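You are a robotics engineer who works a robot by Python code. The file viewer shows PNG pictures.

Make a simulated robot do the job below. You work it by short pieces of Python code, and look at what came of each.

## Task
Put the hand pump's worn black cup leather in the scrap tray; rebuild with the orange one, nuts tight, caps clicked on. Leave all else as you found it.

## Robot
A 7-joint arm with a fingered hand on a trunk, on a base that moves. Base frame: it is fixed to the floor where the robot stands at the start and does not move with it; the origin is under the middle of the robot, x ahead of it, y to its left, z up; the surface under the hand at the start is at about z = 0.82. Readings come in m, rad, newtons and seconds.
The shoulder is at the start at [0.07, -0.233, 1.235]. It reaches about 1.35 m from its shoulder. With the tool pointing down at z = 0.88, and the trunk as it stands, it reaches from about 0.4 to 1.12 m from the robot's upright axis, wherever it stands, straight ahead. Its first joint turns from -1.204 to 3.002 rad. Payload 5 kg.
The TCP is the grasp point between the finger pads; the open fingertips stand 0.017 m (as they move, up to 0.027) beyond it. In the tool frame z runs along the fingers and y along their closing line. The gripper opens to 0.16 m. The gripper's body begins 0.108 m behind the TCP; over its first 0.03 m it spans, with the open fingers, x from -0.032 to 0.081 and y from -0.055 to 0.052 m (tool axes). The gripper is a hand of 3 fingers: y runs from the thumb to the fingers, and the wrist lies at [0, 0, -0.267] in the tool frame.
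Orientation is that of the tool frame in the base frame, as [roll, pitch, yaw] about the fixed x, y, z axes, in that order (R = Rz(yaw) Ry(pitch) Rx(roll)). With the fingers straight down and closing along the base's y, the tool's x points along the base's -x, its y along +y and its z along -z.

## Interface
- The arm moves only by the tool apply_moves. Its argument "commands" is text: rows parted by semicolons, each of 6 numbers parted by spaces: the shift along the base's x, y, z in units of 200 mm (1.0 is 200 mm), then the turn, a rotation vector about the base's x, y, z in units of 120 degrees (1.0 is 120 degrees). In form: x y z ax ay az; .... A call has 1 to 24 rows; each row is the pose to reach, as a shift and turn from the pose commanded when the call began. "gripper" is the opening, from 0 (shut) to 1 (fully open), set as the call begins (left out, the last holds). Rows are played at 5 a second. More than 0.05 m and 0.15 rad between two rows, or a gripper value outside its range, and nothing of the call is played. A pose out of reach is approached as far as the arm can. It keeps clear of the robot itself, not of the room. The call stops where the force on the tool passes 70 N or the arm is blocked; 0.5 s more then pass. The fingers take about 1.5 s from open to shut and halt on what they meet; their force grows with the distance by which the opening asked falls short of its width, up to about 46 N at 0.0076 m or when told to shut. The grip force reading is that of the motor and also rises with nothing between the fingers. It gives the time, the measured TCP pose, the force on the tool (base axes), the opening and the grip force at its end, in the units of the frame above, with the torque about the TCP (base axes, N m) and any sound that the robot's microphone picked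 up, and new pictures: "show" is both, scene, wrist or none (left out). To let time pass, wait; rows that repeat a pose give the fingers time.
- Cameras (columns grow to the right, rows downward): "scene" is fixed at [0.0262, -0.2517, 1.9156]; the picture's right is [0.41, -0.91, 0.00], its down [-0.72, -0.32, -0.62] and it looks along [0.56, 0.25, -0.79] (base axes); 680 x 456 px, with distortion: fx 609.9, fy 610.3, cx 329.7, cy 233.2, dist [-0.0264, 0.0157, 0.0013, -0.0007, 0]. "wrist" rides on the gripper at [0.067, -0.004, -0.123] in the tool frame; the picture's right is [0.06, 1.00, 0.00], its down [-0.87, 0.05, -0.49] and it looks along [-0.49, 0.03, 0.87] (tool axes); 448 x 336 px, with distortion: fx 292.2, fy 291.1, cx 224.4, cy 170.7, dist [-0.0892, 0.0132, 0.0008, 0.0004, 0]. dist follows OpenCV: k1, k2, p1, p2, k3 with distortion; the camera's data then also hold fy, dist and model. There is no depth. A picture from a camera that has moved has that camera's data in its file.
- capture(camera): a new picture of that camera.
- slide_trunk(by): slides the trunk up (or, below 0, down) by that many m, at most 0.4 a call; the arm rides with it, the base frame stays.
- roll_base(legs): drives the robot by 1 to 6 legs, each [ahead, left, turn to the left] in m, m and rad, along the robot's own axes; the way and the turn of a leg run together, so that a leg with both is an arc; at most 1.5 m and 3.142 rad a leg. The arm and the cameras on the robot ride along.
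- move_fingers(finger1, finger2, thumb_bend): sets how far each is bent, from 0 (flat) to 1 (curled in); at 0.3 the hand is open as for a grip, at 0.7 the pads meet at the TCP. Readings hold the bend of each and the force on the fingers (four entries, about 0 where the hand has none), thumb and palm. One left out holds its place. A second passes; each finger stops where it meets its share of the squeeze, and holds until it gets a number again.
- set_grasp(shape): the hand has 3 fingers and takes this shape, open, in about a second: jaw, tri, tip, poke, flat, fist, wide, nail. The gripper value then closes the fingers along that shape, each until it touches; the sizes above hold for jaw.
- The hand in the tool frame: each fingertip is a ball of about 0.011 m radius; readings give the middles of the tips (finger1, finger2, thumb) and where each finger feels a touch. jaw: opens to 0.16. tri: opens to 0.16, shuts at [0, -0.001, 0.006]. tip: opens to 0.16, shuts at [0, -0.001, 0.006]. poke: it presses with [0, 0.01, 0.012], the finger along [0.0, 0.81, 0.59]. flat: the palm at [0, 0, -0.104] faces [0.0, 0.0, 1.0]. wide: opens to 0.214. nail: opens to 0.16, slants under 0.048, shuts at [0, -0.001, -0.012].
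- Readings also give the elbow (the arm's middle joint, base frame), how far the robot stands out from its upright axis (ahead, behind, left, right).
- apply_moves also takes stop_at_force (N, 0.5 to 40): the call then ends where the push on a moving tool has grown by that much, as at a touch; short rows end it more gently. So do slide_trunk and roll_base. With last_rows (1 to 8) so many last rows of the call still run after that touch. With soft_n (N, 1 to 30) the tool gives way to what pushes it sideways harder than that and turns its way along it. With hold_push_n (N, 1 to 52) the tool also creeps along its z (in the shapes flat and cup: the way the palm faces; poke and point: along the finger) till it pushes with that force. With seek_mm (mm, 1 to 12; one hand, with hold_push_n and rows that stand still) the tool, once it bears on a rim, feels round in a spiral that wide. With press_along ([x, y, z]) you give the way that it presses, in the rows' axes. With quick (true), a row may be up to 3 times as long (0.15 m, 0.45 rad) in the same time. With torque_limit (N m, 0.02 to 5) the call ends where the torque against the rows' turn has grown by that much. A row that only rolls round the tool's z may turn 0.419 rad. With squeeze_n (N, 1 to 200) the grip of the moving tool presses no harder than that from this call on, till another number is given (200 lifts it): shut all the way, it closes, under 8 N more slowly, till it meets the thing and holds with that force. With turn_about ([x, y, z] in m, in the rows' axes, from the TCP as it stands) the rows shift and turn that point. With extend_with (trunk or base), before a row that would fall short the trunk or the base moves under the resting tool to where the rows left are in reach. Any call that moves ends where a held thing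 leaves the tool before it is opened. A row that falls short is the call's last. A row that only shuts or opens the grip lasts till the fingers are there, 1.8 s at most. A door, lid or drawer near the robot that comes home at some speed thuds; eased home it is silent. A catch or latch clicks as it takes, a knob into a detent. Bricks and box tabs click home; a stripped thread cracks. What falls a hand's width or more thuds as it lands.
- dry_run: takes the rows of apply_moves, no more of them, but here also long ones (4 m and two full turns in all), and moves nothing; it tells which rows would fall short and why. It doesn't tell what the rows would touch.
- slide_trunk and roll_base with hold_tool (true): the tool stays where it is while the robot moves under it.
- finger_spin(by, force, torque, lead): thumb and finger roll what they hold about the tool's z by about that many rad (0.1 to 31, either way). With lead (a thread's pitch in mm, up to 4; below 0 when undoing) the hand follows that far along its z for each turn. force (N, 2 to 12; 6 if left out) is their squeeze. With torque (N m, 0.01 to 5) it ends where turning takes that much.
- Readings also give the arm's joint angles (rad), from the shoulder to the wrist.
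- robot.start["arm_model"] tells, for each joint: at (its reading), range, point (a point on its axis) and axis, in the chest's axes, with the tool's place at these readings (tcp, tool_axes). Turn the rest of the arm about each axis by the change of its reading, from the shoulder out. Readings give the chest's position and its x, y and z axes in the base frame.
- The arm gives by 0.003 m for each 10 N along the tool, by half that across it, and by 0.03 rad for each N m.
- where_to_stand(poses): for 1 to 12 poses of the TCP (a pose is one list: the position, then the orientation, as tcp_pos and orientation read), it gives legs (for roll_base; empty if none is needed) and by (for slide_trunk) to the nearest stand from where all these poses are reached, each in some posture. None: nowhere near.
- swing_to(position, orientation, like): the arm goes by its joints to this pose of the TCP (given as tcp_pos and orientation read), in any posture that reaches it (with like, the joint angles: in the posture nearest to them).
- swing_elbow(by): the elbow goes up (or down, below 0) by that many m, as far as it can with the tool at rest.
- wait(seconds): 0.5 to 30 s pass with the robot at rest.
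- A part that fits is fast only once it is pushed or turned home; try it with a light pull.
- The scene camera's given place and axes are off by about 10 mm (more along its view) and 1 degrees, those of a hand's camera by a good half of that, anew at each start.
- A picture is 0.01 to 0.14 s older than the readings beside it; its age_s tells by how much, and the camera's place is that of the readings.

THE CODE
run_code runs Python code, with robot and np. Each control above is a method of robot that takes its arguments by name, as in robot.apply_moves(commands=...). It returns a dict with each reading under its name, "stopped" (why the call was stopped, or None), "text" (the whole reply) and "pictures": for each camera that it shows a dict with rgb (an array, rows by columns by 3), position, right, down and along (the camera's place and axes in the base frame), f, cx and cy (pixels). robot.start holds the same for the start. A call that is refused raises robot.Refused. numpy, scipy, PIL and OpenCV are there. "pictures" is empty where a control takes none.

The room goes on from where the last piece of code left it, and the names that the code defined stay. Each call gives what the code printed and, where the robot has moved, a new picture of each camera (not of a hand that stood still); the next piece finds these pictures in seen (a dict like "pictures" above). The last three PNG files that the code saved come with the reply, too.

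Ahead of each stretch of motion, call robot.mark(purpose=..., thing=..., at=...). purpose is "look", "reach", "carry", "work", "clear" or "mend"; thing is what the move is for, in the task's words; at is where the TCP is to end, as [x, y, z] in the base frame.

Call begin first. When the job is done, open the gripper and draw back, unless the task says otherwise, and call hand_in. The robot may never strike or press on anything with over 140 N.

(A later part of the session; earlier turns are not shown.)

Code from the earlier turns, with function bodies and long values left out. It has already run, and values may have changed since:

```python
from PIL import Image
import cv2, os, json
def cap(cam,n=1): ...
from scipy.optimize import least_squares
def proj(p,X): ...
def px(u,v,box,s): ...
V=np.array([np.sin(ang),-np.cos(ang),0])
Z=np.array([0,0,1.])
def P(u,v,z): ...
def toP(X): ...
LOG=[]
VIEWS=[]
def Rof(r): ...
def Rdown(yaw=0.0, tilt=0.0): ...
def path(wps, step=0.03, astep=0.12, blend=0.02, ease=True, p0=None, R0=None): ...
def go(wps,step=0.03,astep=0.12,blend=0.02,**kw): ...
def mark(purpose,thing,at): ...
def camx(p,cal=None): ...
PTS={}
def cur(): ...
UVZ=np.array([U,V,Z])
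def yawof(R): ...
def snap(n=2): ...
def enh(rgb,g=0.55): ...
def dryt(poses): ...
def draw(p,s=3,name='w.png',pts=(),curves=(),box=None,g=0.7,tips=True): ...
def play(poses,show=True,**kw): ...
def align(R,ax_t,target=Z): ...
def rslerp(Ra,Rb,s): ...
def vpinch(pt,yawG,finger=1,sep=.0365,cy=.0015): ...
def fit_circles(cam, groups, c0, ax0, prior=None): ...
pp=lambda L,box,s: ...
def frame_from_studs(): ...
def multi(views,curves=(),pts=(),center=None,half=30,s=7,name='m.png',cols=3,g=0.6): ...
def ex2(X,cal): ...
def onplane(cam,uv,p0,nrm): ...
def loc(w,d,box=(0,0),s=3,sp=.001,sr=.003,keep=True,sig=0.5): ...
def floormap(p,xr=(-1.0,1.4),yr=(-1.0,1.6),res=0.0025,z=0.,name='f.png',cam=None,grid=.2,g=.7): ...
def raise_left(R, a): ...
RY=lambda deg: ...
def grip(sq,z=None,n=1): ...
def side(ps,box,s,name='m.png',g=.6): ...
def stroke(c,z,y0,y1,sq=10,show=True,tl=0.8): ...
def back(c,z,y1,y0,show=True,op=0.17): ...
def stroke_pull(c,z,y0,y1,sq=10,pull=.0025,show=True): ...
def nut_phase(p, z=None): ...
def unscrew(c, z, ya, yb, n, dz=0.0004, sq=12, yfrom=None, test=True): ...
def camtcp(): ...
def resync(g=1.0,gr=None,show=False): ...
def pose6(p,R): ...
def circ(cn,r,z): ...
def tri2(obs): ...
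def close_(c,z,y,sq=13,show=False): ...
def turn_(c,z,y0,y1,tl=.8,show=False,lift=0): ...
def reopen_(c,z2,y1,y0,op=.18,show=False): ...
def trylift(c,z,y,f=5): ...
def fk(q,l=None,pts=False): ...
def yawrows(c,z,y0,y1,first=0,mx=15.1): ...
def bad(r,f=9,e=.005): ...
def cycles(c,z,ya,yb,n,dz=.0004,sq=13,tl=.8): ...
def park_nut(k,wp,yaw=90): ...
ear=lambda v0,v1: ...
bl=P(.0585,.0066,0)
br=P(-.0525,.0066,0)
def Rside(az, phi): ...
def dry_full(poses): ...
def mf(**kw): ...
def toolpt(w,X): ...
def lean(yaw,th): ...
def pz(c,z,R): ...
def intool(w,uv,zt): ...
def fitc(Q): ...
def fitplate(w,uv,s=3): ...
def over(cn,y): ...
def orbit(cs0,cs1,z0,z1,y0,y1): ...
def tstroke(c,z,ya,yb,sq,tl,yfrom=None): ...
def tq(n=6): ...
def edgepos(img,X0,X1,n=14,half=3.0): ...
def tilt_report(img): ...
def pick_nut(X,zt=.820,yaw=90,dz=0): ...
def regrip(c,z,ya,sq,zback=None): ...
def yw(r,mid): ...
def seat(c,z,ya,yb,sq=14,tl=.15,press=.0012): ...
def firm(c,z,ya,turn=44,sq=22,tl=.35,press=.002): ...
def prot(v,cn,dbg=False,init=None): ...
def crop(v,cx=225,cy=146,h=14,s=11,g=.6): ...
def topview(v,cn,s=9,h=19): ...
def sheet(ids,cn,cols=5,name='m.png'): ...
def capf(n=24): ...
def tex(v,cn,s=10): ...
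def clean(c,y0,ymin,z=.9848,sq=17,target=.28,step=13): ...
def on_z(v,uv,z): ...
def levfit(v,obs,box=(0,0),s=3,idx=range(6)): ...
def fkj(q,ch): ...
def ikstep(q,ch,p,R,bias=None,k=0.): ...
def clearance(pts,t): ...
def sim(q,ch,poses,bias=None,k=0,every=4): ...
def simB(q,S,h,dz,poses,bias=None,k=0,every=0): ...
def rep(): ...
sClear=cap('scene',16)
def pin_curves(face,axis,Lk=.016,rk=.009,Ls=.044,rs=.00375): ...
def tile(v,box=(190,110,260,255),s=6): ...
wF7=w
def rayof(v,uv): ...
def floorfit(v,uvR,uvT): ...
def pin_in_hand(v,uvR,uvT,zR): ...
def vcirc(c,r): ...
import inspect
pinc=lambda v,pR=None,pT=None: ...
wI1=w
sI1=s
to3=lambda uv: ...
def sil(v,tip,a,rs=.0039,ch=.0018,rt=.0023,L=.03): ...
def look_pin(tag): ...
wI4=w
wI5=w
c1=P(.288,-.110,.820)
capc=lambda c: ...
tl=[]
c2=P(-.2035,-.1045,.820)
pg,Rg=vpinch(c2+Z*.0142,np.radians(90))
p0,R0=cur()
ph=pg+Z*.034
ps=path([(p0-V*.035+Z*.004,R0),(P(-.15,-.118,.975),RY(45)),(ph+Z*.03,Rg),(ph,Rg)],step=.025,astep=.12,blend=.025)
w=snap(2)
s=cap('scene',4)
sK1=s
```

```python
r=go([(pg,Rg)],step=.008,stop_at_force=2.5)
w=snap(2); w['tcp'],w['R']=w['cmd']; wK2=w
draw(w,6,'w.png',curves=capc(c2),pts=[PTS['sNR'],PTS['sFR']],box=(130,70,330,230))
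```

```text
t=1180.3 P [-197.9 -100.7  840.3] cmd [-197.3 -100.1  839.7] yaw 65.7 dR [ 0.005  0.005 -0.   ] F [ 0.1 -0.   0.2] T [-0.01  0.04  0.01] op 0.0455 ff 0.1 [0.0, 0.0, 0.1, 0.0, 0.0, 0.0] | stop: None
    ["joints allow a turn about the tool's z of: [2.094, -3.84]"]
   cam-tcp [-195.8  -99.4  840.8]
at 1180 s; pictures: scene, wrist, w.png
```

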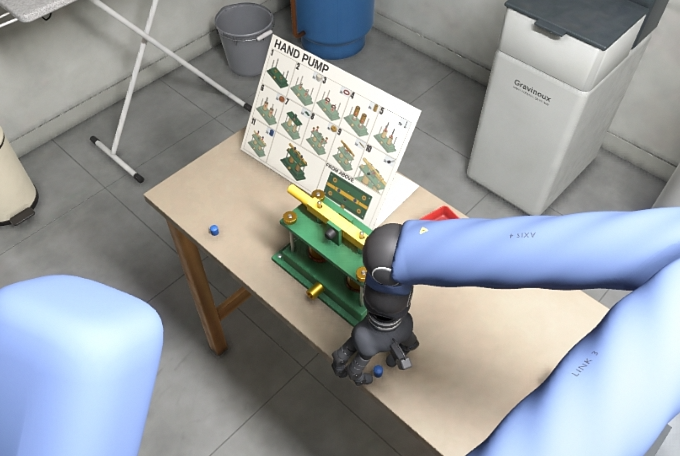

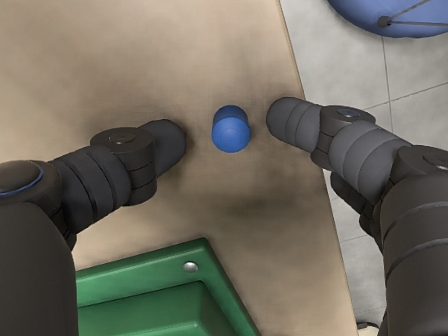

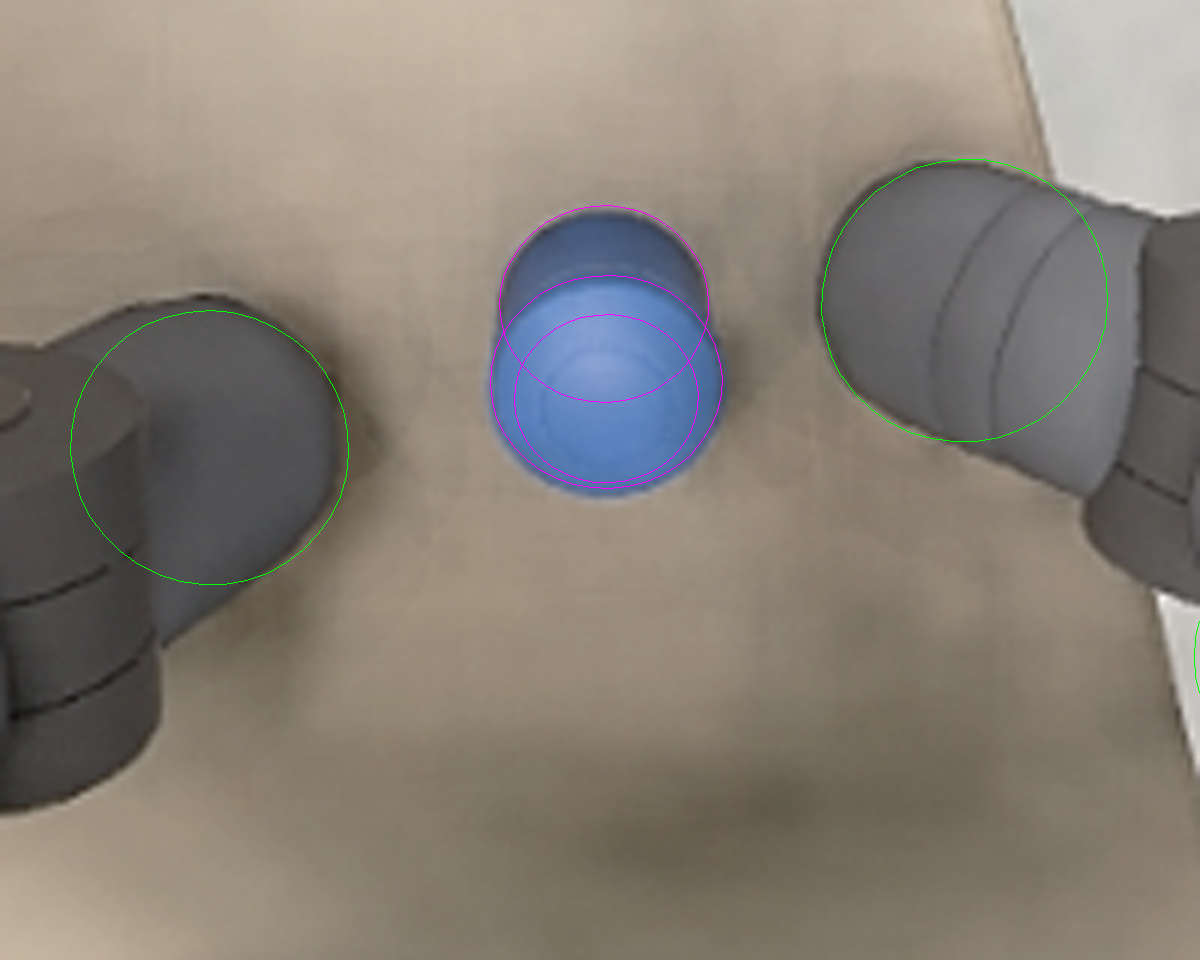

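```python
r=mf(finger1=.70,thumb_bend=.70)
w=snap(2); w['tcp'],w['R']=w['cmd']; wK3=w
draw(w,6,'w.png',curves=capc(c2),box=(130,70,330,230))
```

```text
t=1181.5 P [-197.5 -100.7  841.5] cmd [-197.3 -100.1  839.7] yaw 65.7 dR [ 0.006  0.006 -0.   ] F [-1.2  0.2  4.6] T [ 0.11 -0.08  0.  ] op 0.0187 ff 23.4 [25.3, 0.0, 0.1, 0.0, 21.6, 0.1] | stop: None
    ['mean force: [-0.16, 0.06, 2.73]', 'touch: [[0.0113, 0.0111, 0.01], -, [0.003, -0.0058, 0.0063]]']
    bend [0.66, 0.42, 0.7] tips [[14.7, 15.6, 9.2], [-15.3, 66.6, 5.9], [-0.3, -14.2, 6.0]]
   cam-tcp [-196.1  -99.5  842.1]
at 1182 s; pictures: scene, wrist, w.png
```

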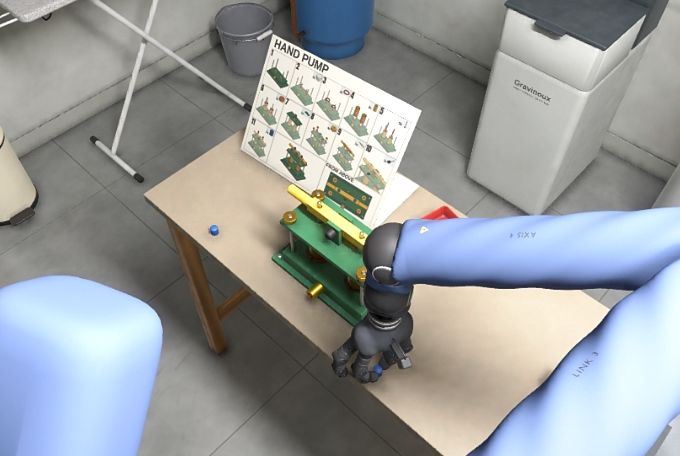

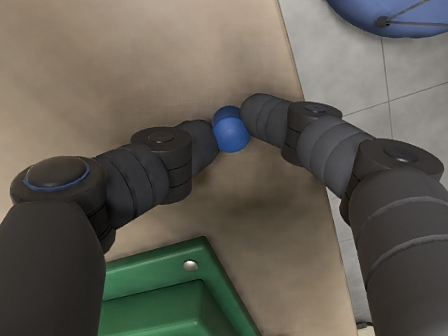

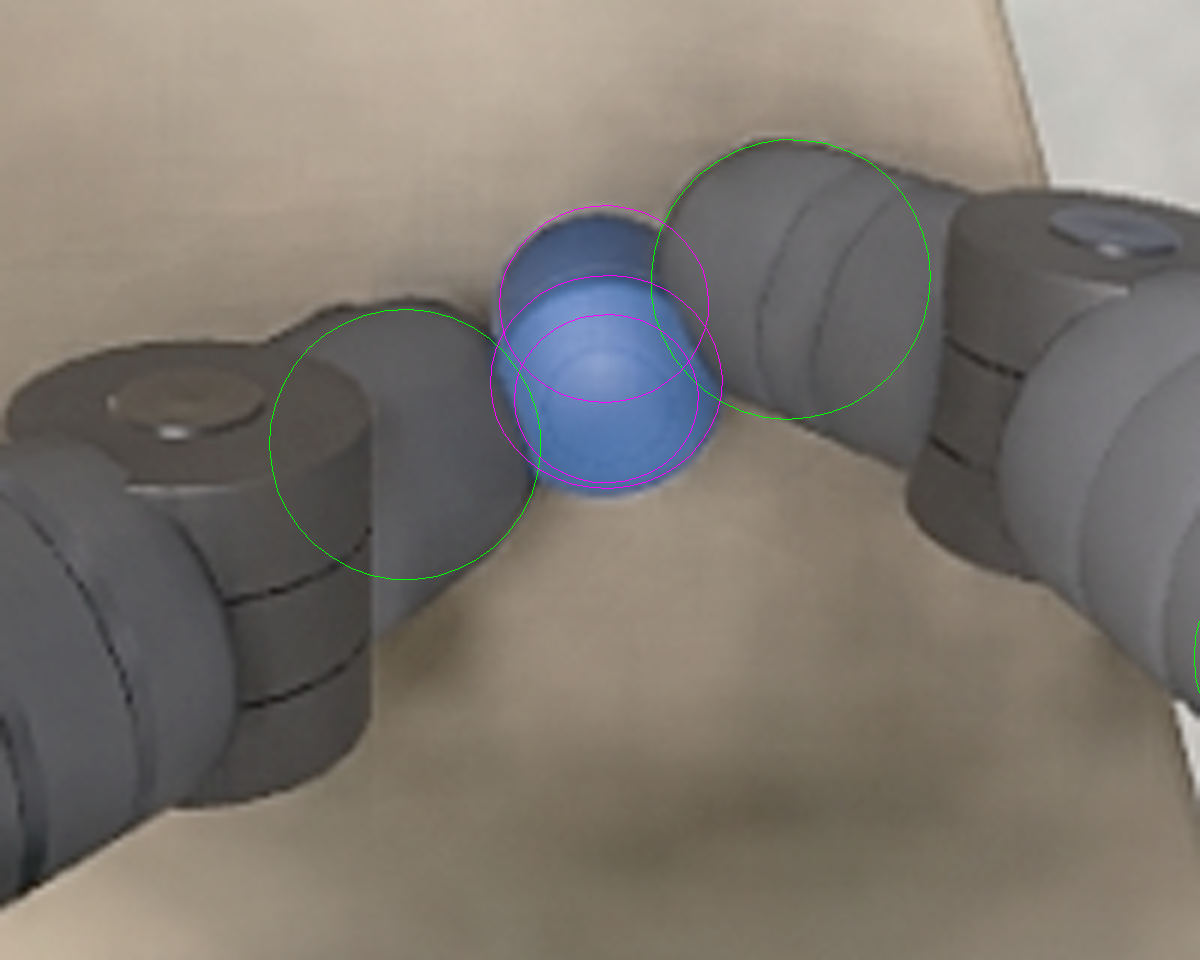

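```python
r=mf(finger1=.678)
w=snap(2); w['tcp'],w['R']=w['cmd']; wK4=w
draw(w,6,'w.png',curves=capc(c2),box=(130,70,330,230))
```

```text
t=1182.8 P [-196.1 -101.4  841.6] cmd [-197.3 -100.1  839.7] yaw 65.7 dR [ 0.003  0.006 -0.   ] F [ 0.8 -1.1  6.2] T [ 0.19 -0.01 -0.01] op 0.0202 ff 9.0 [11.8, 0.1, 0.0, 0.0, 6.7, 0.0] | stop: None
    ['mean force: [-0.28, 0.23, 2.5]', 'touch: [[0.013, 0.0115, 0.0152], -, [0.0036, -0.0066, 0.0065]]']
    bend [0.66, 0.42, 0.7] tips [[14.6, 16.6, 9.8], [-15.3, 66.6, 5.9], [0.0, -15.0, 7.0]]
   cam-tcp [-195.2 -100.8  842.6]
at 1183 s; pictures: scene, wrist, w.png
```

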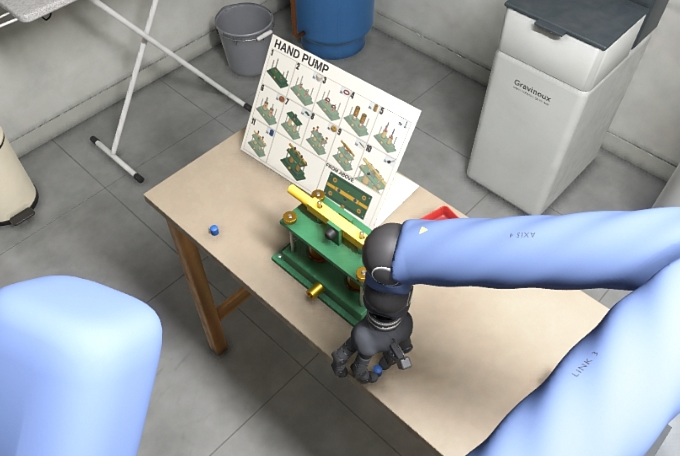

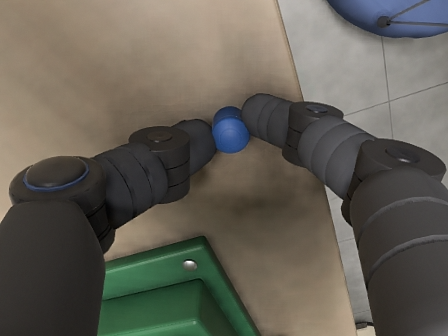

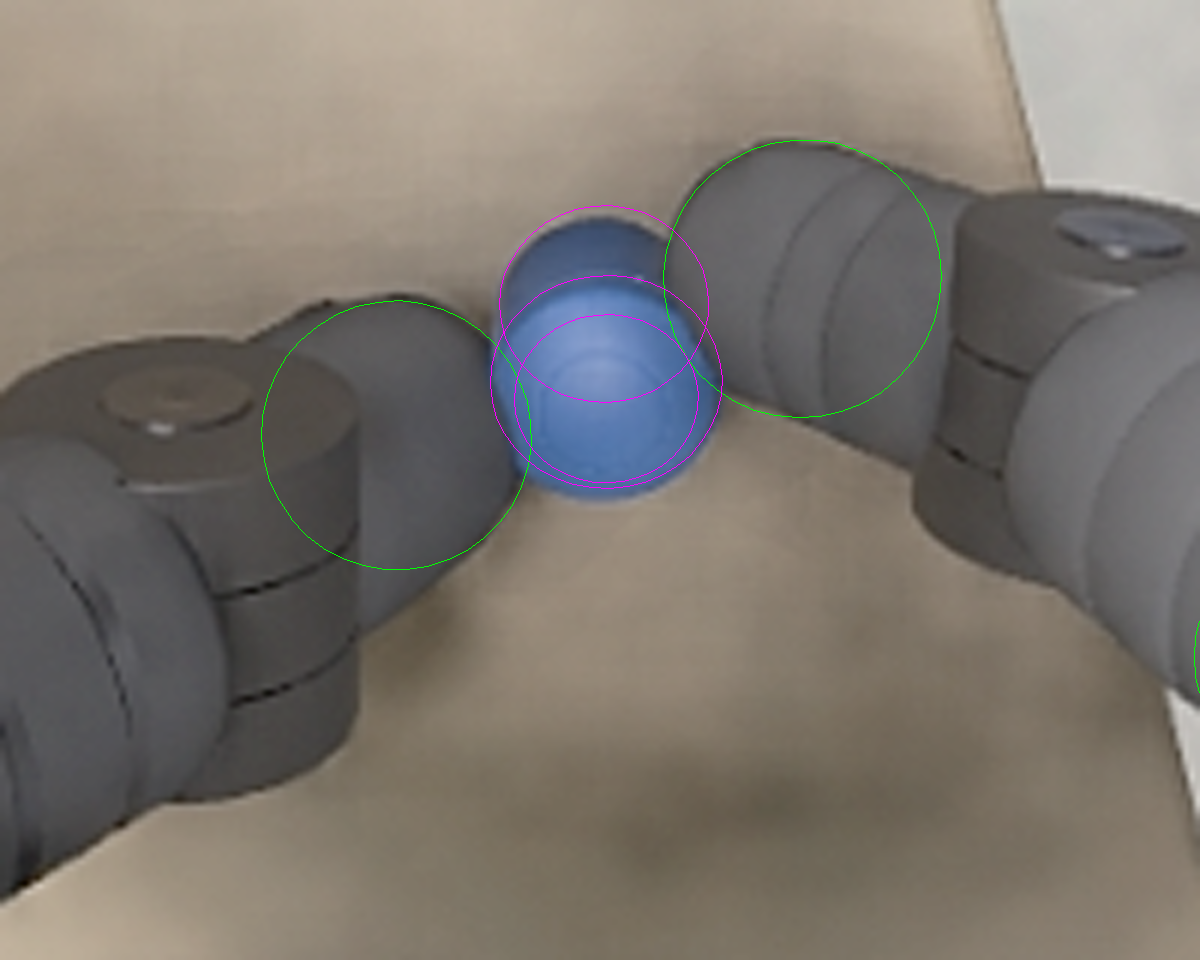

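```python
mark('carry','cap (right)',P(-.0465,.011,1.058))
r=play([(pg+Z*k,Rg) for k in (.003,.007,.013,.02)])
print(r['bend'],np.round(np.array(r['fingertips'])*1000,1).tolist())
w=snap(2); w['tcp'],w['R']=w['cmd']; wK5=w
capT=Rg.inv().apply(c2-pg); print((capT*1000).round(1))
def capm(base,ax=Z):
    ax=ax/np.linalg.norm(ax); e1=np.cross(ax,V); e1/=np.linalg.norm(e1); e2=np.cross(ax,e1)
    ring=lambda h,r:np.array([base+ax*h+r*(e1*np.cos(q)+e2*np.sin(q)) for q in np.linspace(0,2*np.pi,41)])
    return [ring(0,.009),ring(.017,.009),ring(.020,.0055)]
draw(w,6,'w.png',curves=capm(w['tcp']+w['R'].apply(capT)),box=(130,70,330,230))
s=cap('scene',4); uv=proj(camx(s),c2+Z*.03).astype(int); draw(s,16,'s.png',curves=capm(w['tcp']+w['R'].apply(capT)),box=(uv[0]-20,uv[1]-20,uv[0]+20,uv[1]+20))
```

```text
t=1184.0 P [-197.6 -100.5  859.6] cmd [-197.3 -100.1  859.7] yaw 65.7 dR [ 0.001  0.007 -0.   ] F [ 1.  -0.5  0.2] T [-0.03  0.01 -0.01] op 0.0194 ff 4.7 [5.2, 0.1, 0.1, 0.1, 5.1, 0.0] | stop: None
    ['touch: [[0.0092, 0.0138, 0.0063], -, [0.0018, -0.0029, 0.006]]', "joints allow a turn about the tool's z of: [2.094, -3.84]"]
[0.67, 0.42, 0.7] [[14.5, 17.8, 4.2], [-15.3, 66.6, 5.9], [0.1, -13.4, 8.4]]
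   cam-tcp [-196.5  -99.3  860.7]
[ 7.5  1.5 19.7]
at 1184 s; pictures: scene, wrist, w.png, s.png
```

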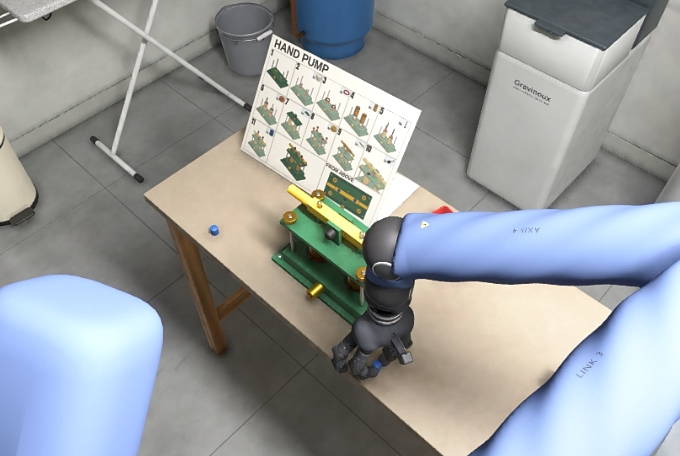

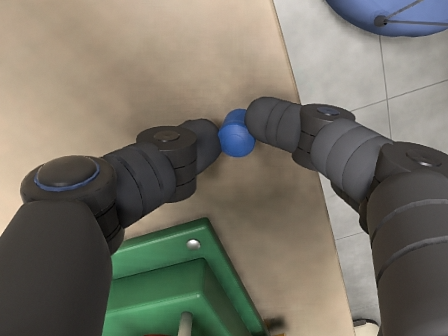

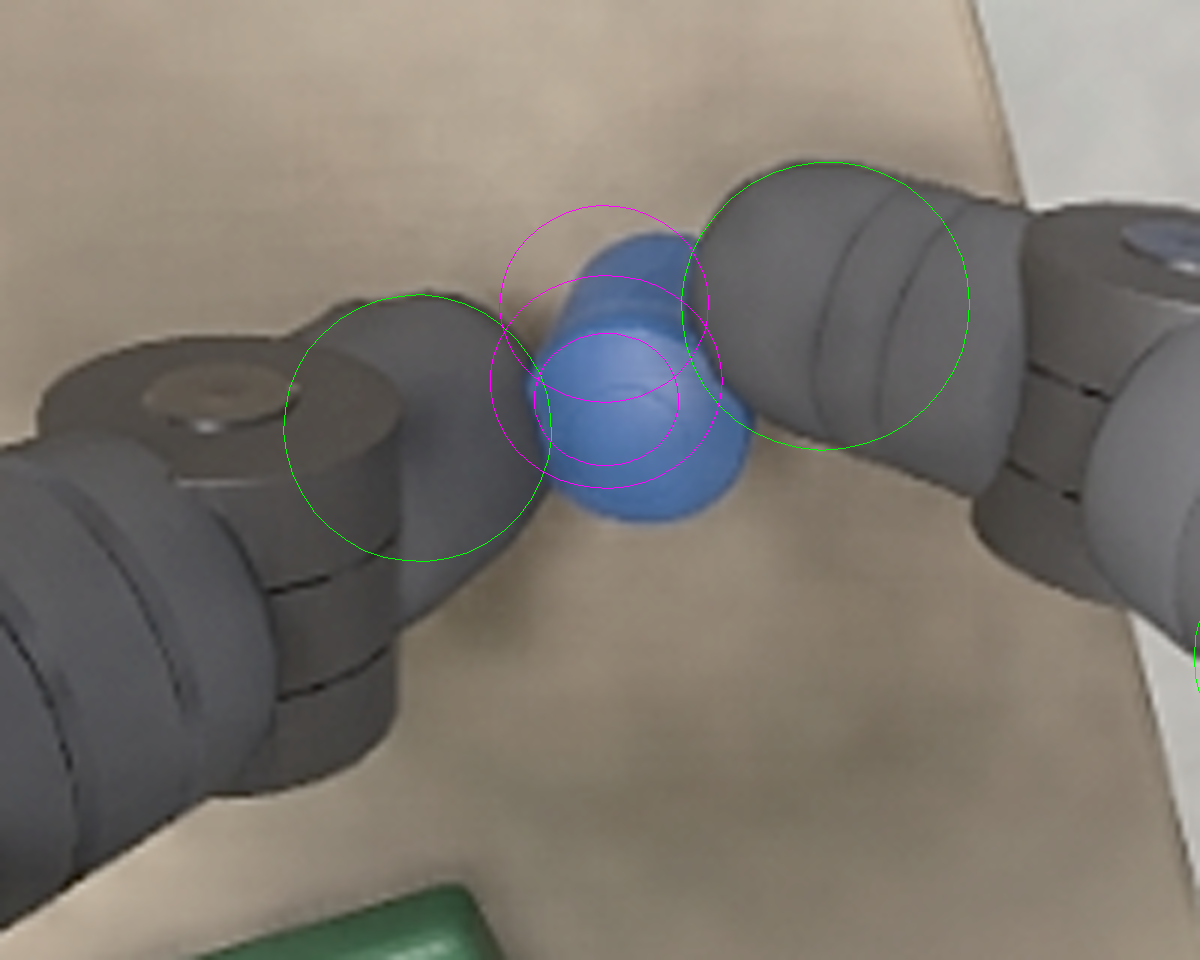

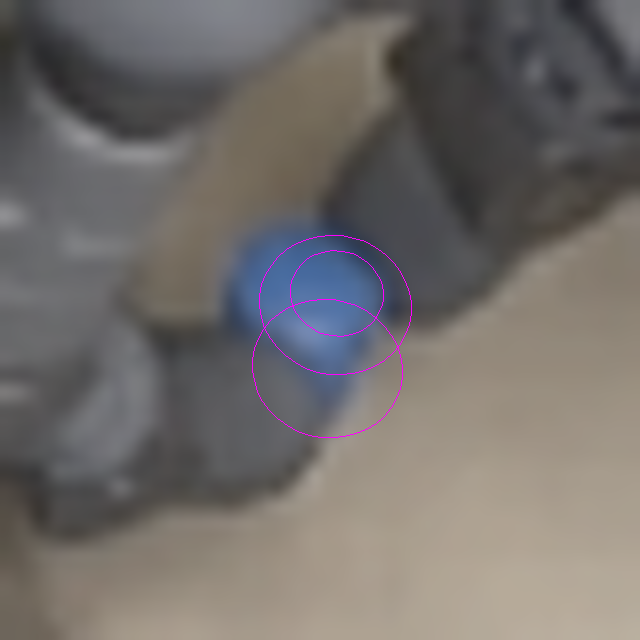

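```python
sK5=s; sbox=(uv[0]-20,uv[1]-20); print(sbox)
def cap_pts(base,ax,H=.020,hs=.018,r=.009,rt=.0055,n=72):
    ax=ax/np.linalg.norm(ax); e1=np.cross(ax,[1,0.1,0]); e1/=np.linalg.norm(e1); e2=np.cross(ax,e1); q=np.linspace(0,2*np.pi,n,endpoint=False)[:,None]
    ring=lambda h,r:base+ax*h+r*(e1*np.cos(q)+e2*np.sin(q))
    return np.vstack([ring(0,r),ring(hs,r),ring(H,rt)])
def hull_d(v,X,uv):
    p=np.array(proj(camx(v),X)); from scipy.spatial import ConvexHull
    eq=ConvexHull(p).equations; return (np.array(uv)@eq[:,:2].T+eq[:,2]).max(1)
def hull_c(v,X):
    p=np.array(proj(camx(v),X),dtype=np.float32); h=cv2.convexHull(p,returnPoints=False).ravel(); return X[np.r_[h,h[0]]]
def blue_edge(v,box,s=6):
    im=cv2.resize(v['rgb'][box[1]:box[3],box[0]:box[2]].astype(np.float32),None,fx=s,fy=s,interpolation=cv2.INTER_CUBIC)
    b=(im[...,2]-im[...,0])/(im.sum(2)+30); return b
for nm,v in (('a',wK2),('b',wK5)):
    draw(v,14,nm+'.png',box=(200,95,270,165),tips=False,g=.6)
Image.fromarray(np.hstack([np.array(Image.open(n+'.png')) for n in 'ab'])).save('m.png'); os.remove('a.png'); os.remove('b.png')
```

```text
(np.int64(358), np.int64(346))
at 1184 s; pictures: m.png
```

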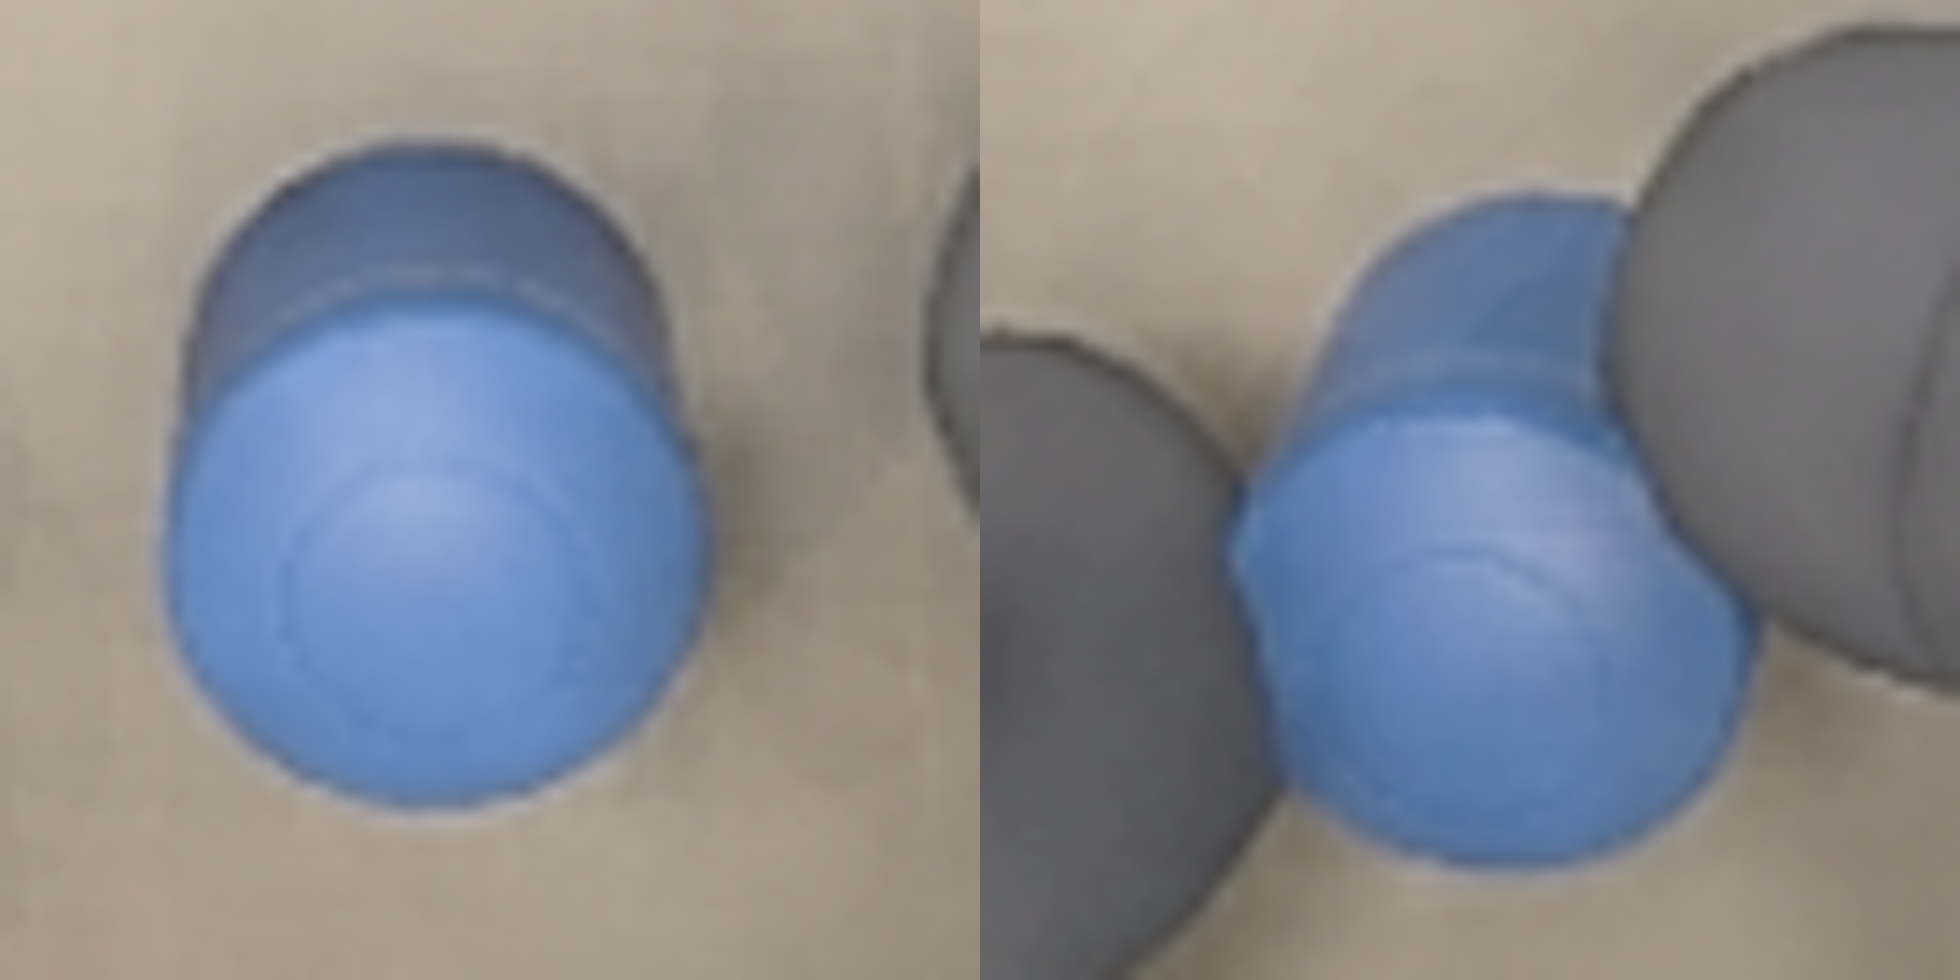

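```python
def ring_d(v,c,ax,r,uv):
    out=[]
    for q in uv:
        o,d=rayof(v,q); X=o+d*((c-o)@ax)/(d@ax); out.append((np.linalg.norm(X-c)-r)*1000)
    return np.array(out)
B14=(200,95); cv_=lambda L,box=B14,s=14:[px(*q,box,s) for q in L]
bA=cv_([(200,290),(250,215),(330,160),(430,142),(530,160),(610,215),(660,290)])
sA=cv_([(165,540),(185,630),(250,730),(340,790),(430,808),(530,790),(630,720),(695,620),(710,530),(640,385),(540,322),(430,305),(320,330),(220,410)])
iA=cv_([(285,595),(330,500),(435,465),(540,505),(590,600),(540,700),(435,738),(330,695)])
def f(x):
    c=P(x[0],x[1],.820); return np.r_[ring_d(wK2,c,Z,x[2]-.0002,bA),ring_d(wK2,c+Z*x[3],Z,x[2],sA),ring_d(wK2,c+Z*x[5],Z,x[4],iA)]
o_=least_squares(f,[-.2035,-.1045,.009,.017,.005,.02],x_scale=.001); print((o_.x*1000).round(2),o_.fun.std().round(2))
RS,HS,RI,HI=o_.x[2:]
def fit_cap(v,bB,sB,iB,z0=.006,sz=.7):
    def g(x):
        ax=np.array([x[3],x[4],-1.]); ax/=np.linalg.norm(ax); a=v['R'].apply(ax); c=v['tcp']+v['R'].apply(x[:3])
        return np.r_[ring_d(v,c,a,RS-.0002,bB)/.15,ring_d(v,c+a*HS,a,RS,sB)/.15,ring_d(v,c+a*HI,a,RI,iB)/.25,((x[:3]+ax*.0145)[2]-z0)*1000/sz]
    o=least_squares(g,[.0075,.0015,.02,0,0],x_scale=[.001,.001,.001,.05,.05]); x=o.x; ax=np.array([x[3],x[4],-1.]); ax/=np.linalg.norm(ax)
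    print('base',(x[:3]*1000).round(1),'axis',ax.round(3),'tilt %.1f'%np.degrees(np.arccos(-ax[2])),'rms',o.fun.std().round(2)); return x[:3],ax
def capm(base,ax=Z):
    ax=ax/np.linalg.norm(ax); e1=np.cross(ax,V); e1/=np.linalg.norm(e1); e2=np.cross(ax,e1)
    ring=lambda h,r:np.array([base+ax*h+r*(e1*np.cos(q)+e2*np.sin(q)) for q in np.linspace(0,2*np.pi,41)])
    return [ring(0,RS-.0002),ring(HS,RS),ring(HI,RI)]
cb,ca=fit_cap(wK5,cv_([(365,300),(410,250),(480,208),(560,194),(640,205)]),cv_([(255,545),(330,805),(420,855),(520,870),(620,855),(720,780),(770,680),(780,630),(330,455),(420,420),(500,415),(600,440)]),cv_([(390,585),(480,550),(570,580),(345,680)]),z0=.0065)
cw=lambda v:capm(v['tcp']+v['R'].apply(cb),v['R'].apply(ca))
draw(wK5,14,'w.png',curves=cw(wK5),box=(200,95,270,165),tips=False,g=.6)
draw(sK5,16,'s.png',curves=cw(wK5),box=(358,346,398,386))
```

```text
[-203.35 -104.52    8.99   17.81    4.87   21.16] 0.11
base [ 5.7  6.9 20.5] axis [-0.1   -0.157 -0.983] tilt 10.7 rms 1.21
at 1184 s; pictures: w.png, s.png
```

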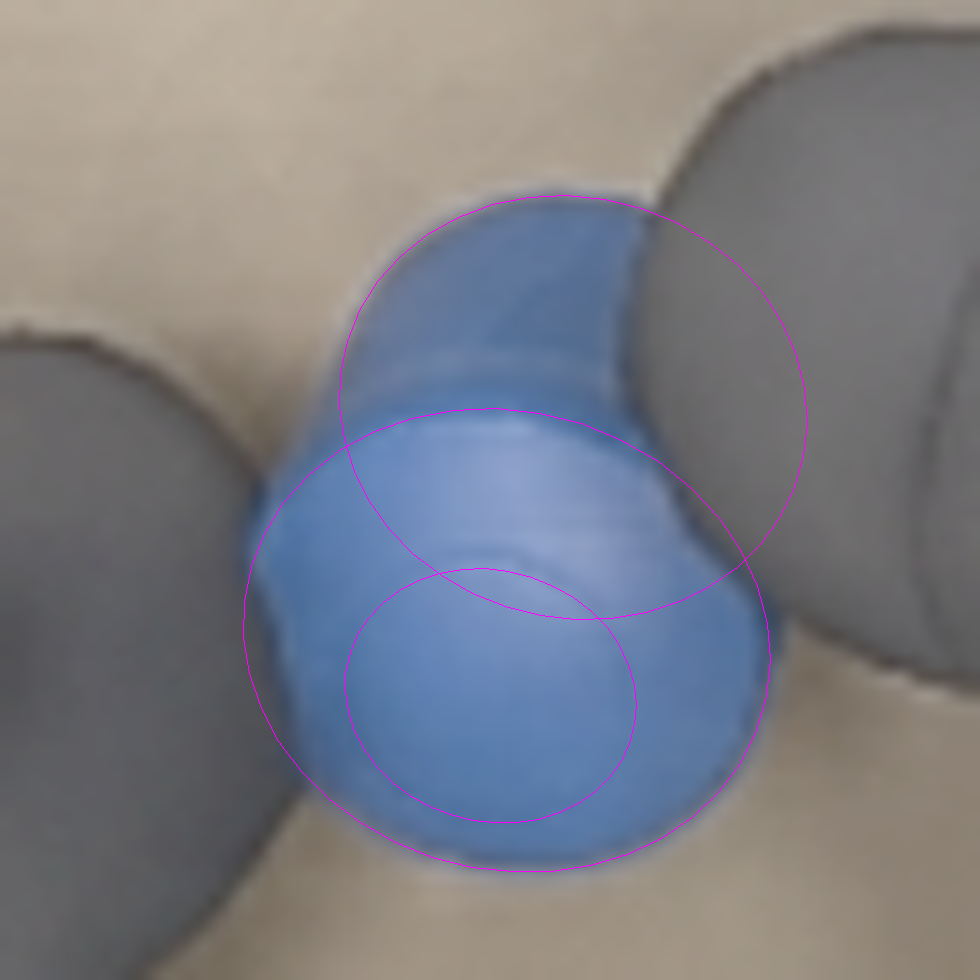

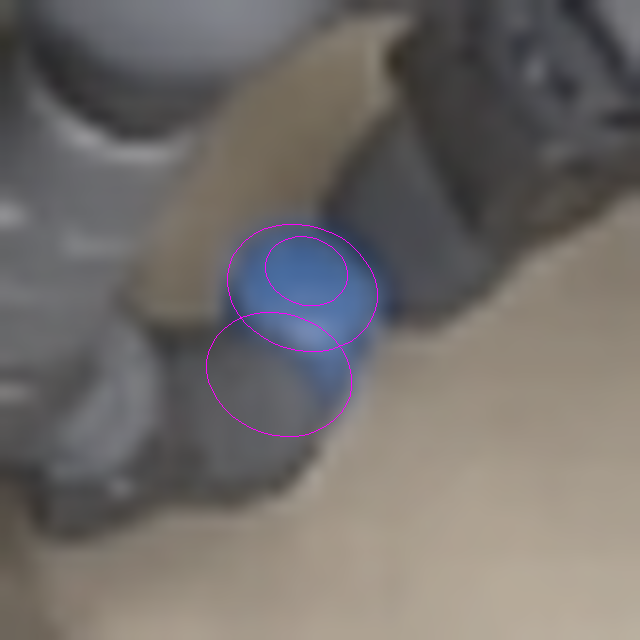

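```python
print((toP(br)*1000).round(1),(toP(bl)*1000).round(1))
RR=P(-.0525,.0066,1.026)
Rc2=align(RY(80),ca,Z)
ph=RR+Z*.012-Rc2.apply(cb); print((toP(ph)*1000).round(1))
p0,R0=cur()
ps=path([(P(-.19,-.098,.99),None),(P(-.13,-.055,1.07),Rc2),(ph+Z*.012,Rc2),(ph,Rc2)],step=.025,astep=.1,blend=.03)
print(len(ps),dryt(ps[:24]))
r=play(ps)
print(r['bend'],np.round(np.array(r['fingertips'])*1000,1).tolist())
w=snap(3); w['tcp'],w['R']=w['cmd']; wK6=w
rodm=lambda T:[circ(T,.002,T[2]),circ(T,.004,T[2]-.003),circ(T,.004,1.0114)]
draw(w,3,'w.png',curves=cw(w)+rodm(RR)+rodm(P(.0585,.0066,1.026)),pts=[PTS[k] for k in ('A','B','C','D','sNR','sFR','eR2','eL2')],tips=False)
draw(w,12,'w2.png',curves=cw(w)+rodm(RR),box=(195,85,275,165),tips=False,g=.6)
s=cap('scene',5); sK6=s; uv=proj(camx(s),RR+Z*.01).astype(int); draw(s,16,'s.png',curves=cw(w)+rodm(RR),box=(uv[0]-22,uv[1]-22,uv[0]+22,uv[1]+22))
```

```text
[-52.5   6.6   0. ] [58.5  6.6  0. ]
[ -49.7   10.8 1059.8]
16 every row is in reach
t=1187.8 P [ -50.    10.6 1059.4] cmd [ -49.7   10.8 1059.8] yaw 80.4 dR [-0.001 -0.    -0.001] F [1.  0.4 0.7] T [-0.   -0.03  0.04] op 0.0193 ff 5.4 [5.3, 0.1, 0.0, 0.0, 5.1, 0.0] | stop: None
    ['touch: [[0.0103, 0.0142, 0.0069], -, [0.0017, -0.0038, 0.0063]]', "joints allow a turn about the tool's z of: [2.443, -3.665]"]
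[0.67, 0.42, 0.7] [[14.5, 17.8, 4.2], [-15.3, 66.6, 5.9], [0.1, -13.4, 8.4]]
   cam-tcp [ -49.2   12.2 1060.2]
at 1188 s; pictures: scene, wrist, w.png, w2.png, s.png
```

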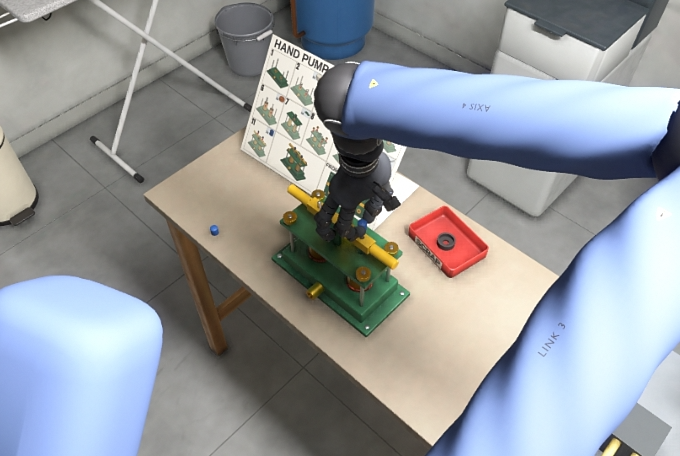

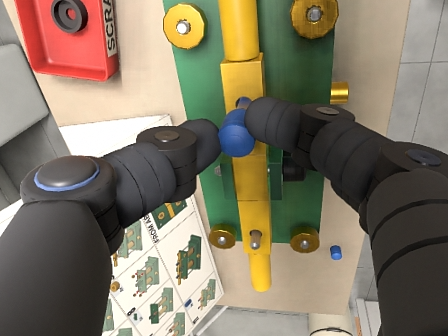

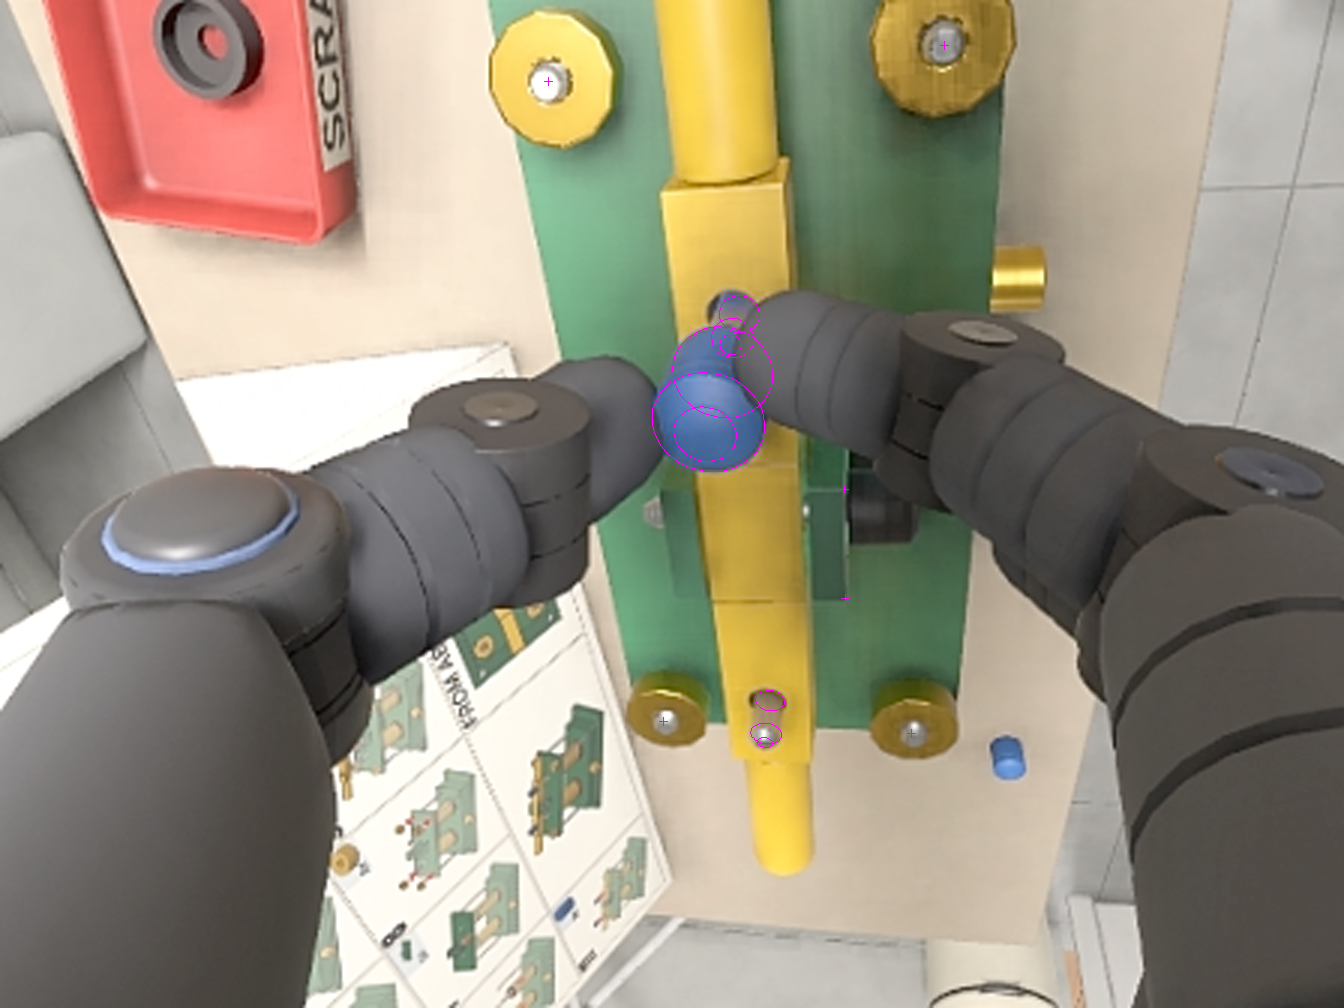

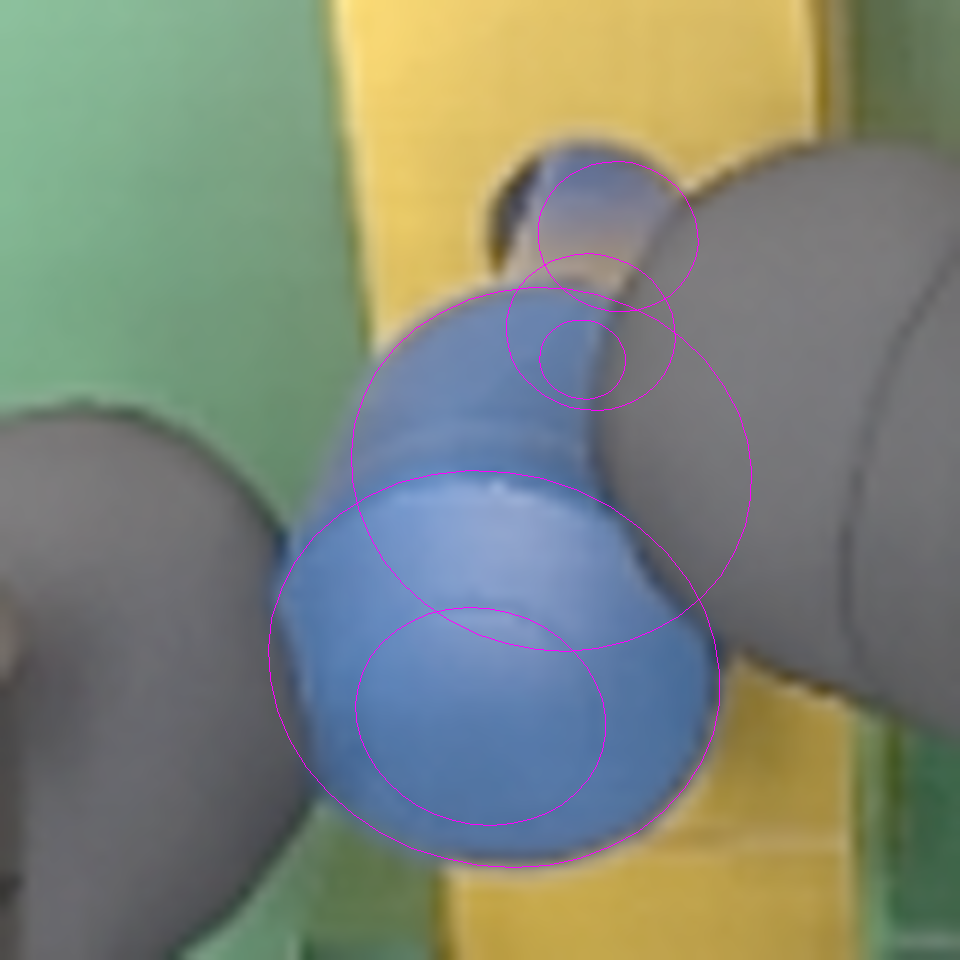

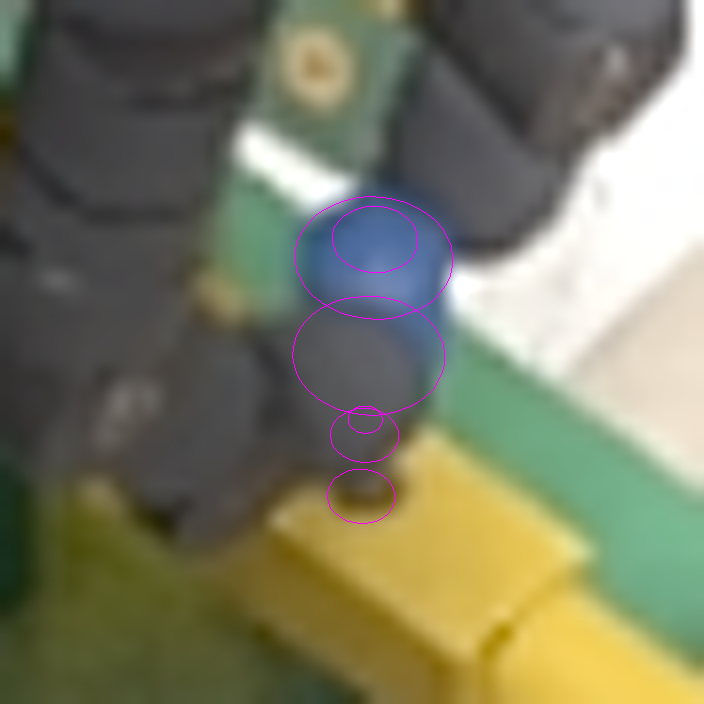

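```python
multi([wI1,wI4,wI5,wF7,sI1,sClear],curves=rodm(RR),center=RR-Z*.005,half=18,s=11,name='m.png')
RL=P(.0585,.0066,1.026)
multi([wI1,wI4,wK6,wF7,sK1,sClear],curves=rodm(RL),center=RL-Z*.005,half=18,s=11,name='m2.png')
```

```text
(120, 278) (127, 289) (127, 265) (119, 236) (343, 216) (343, 216) 
(308, 275) (308, 286) (237, 224) (255, 252) (300, 185) (300, 185)
at 1188 s; pictures: m.png, m2.png
```

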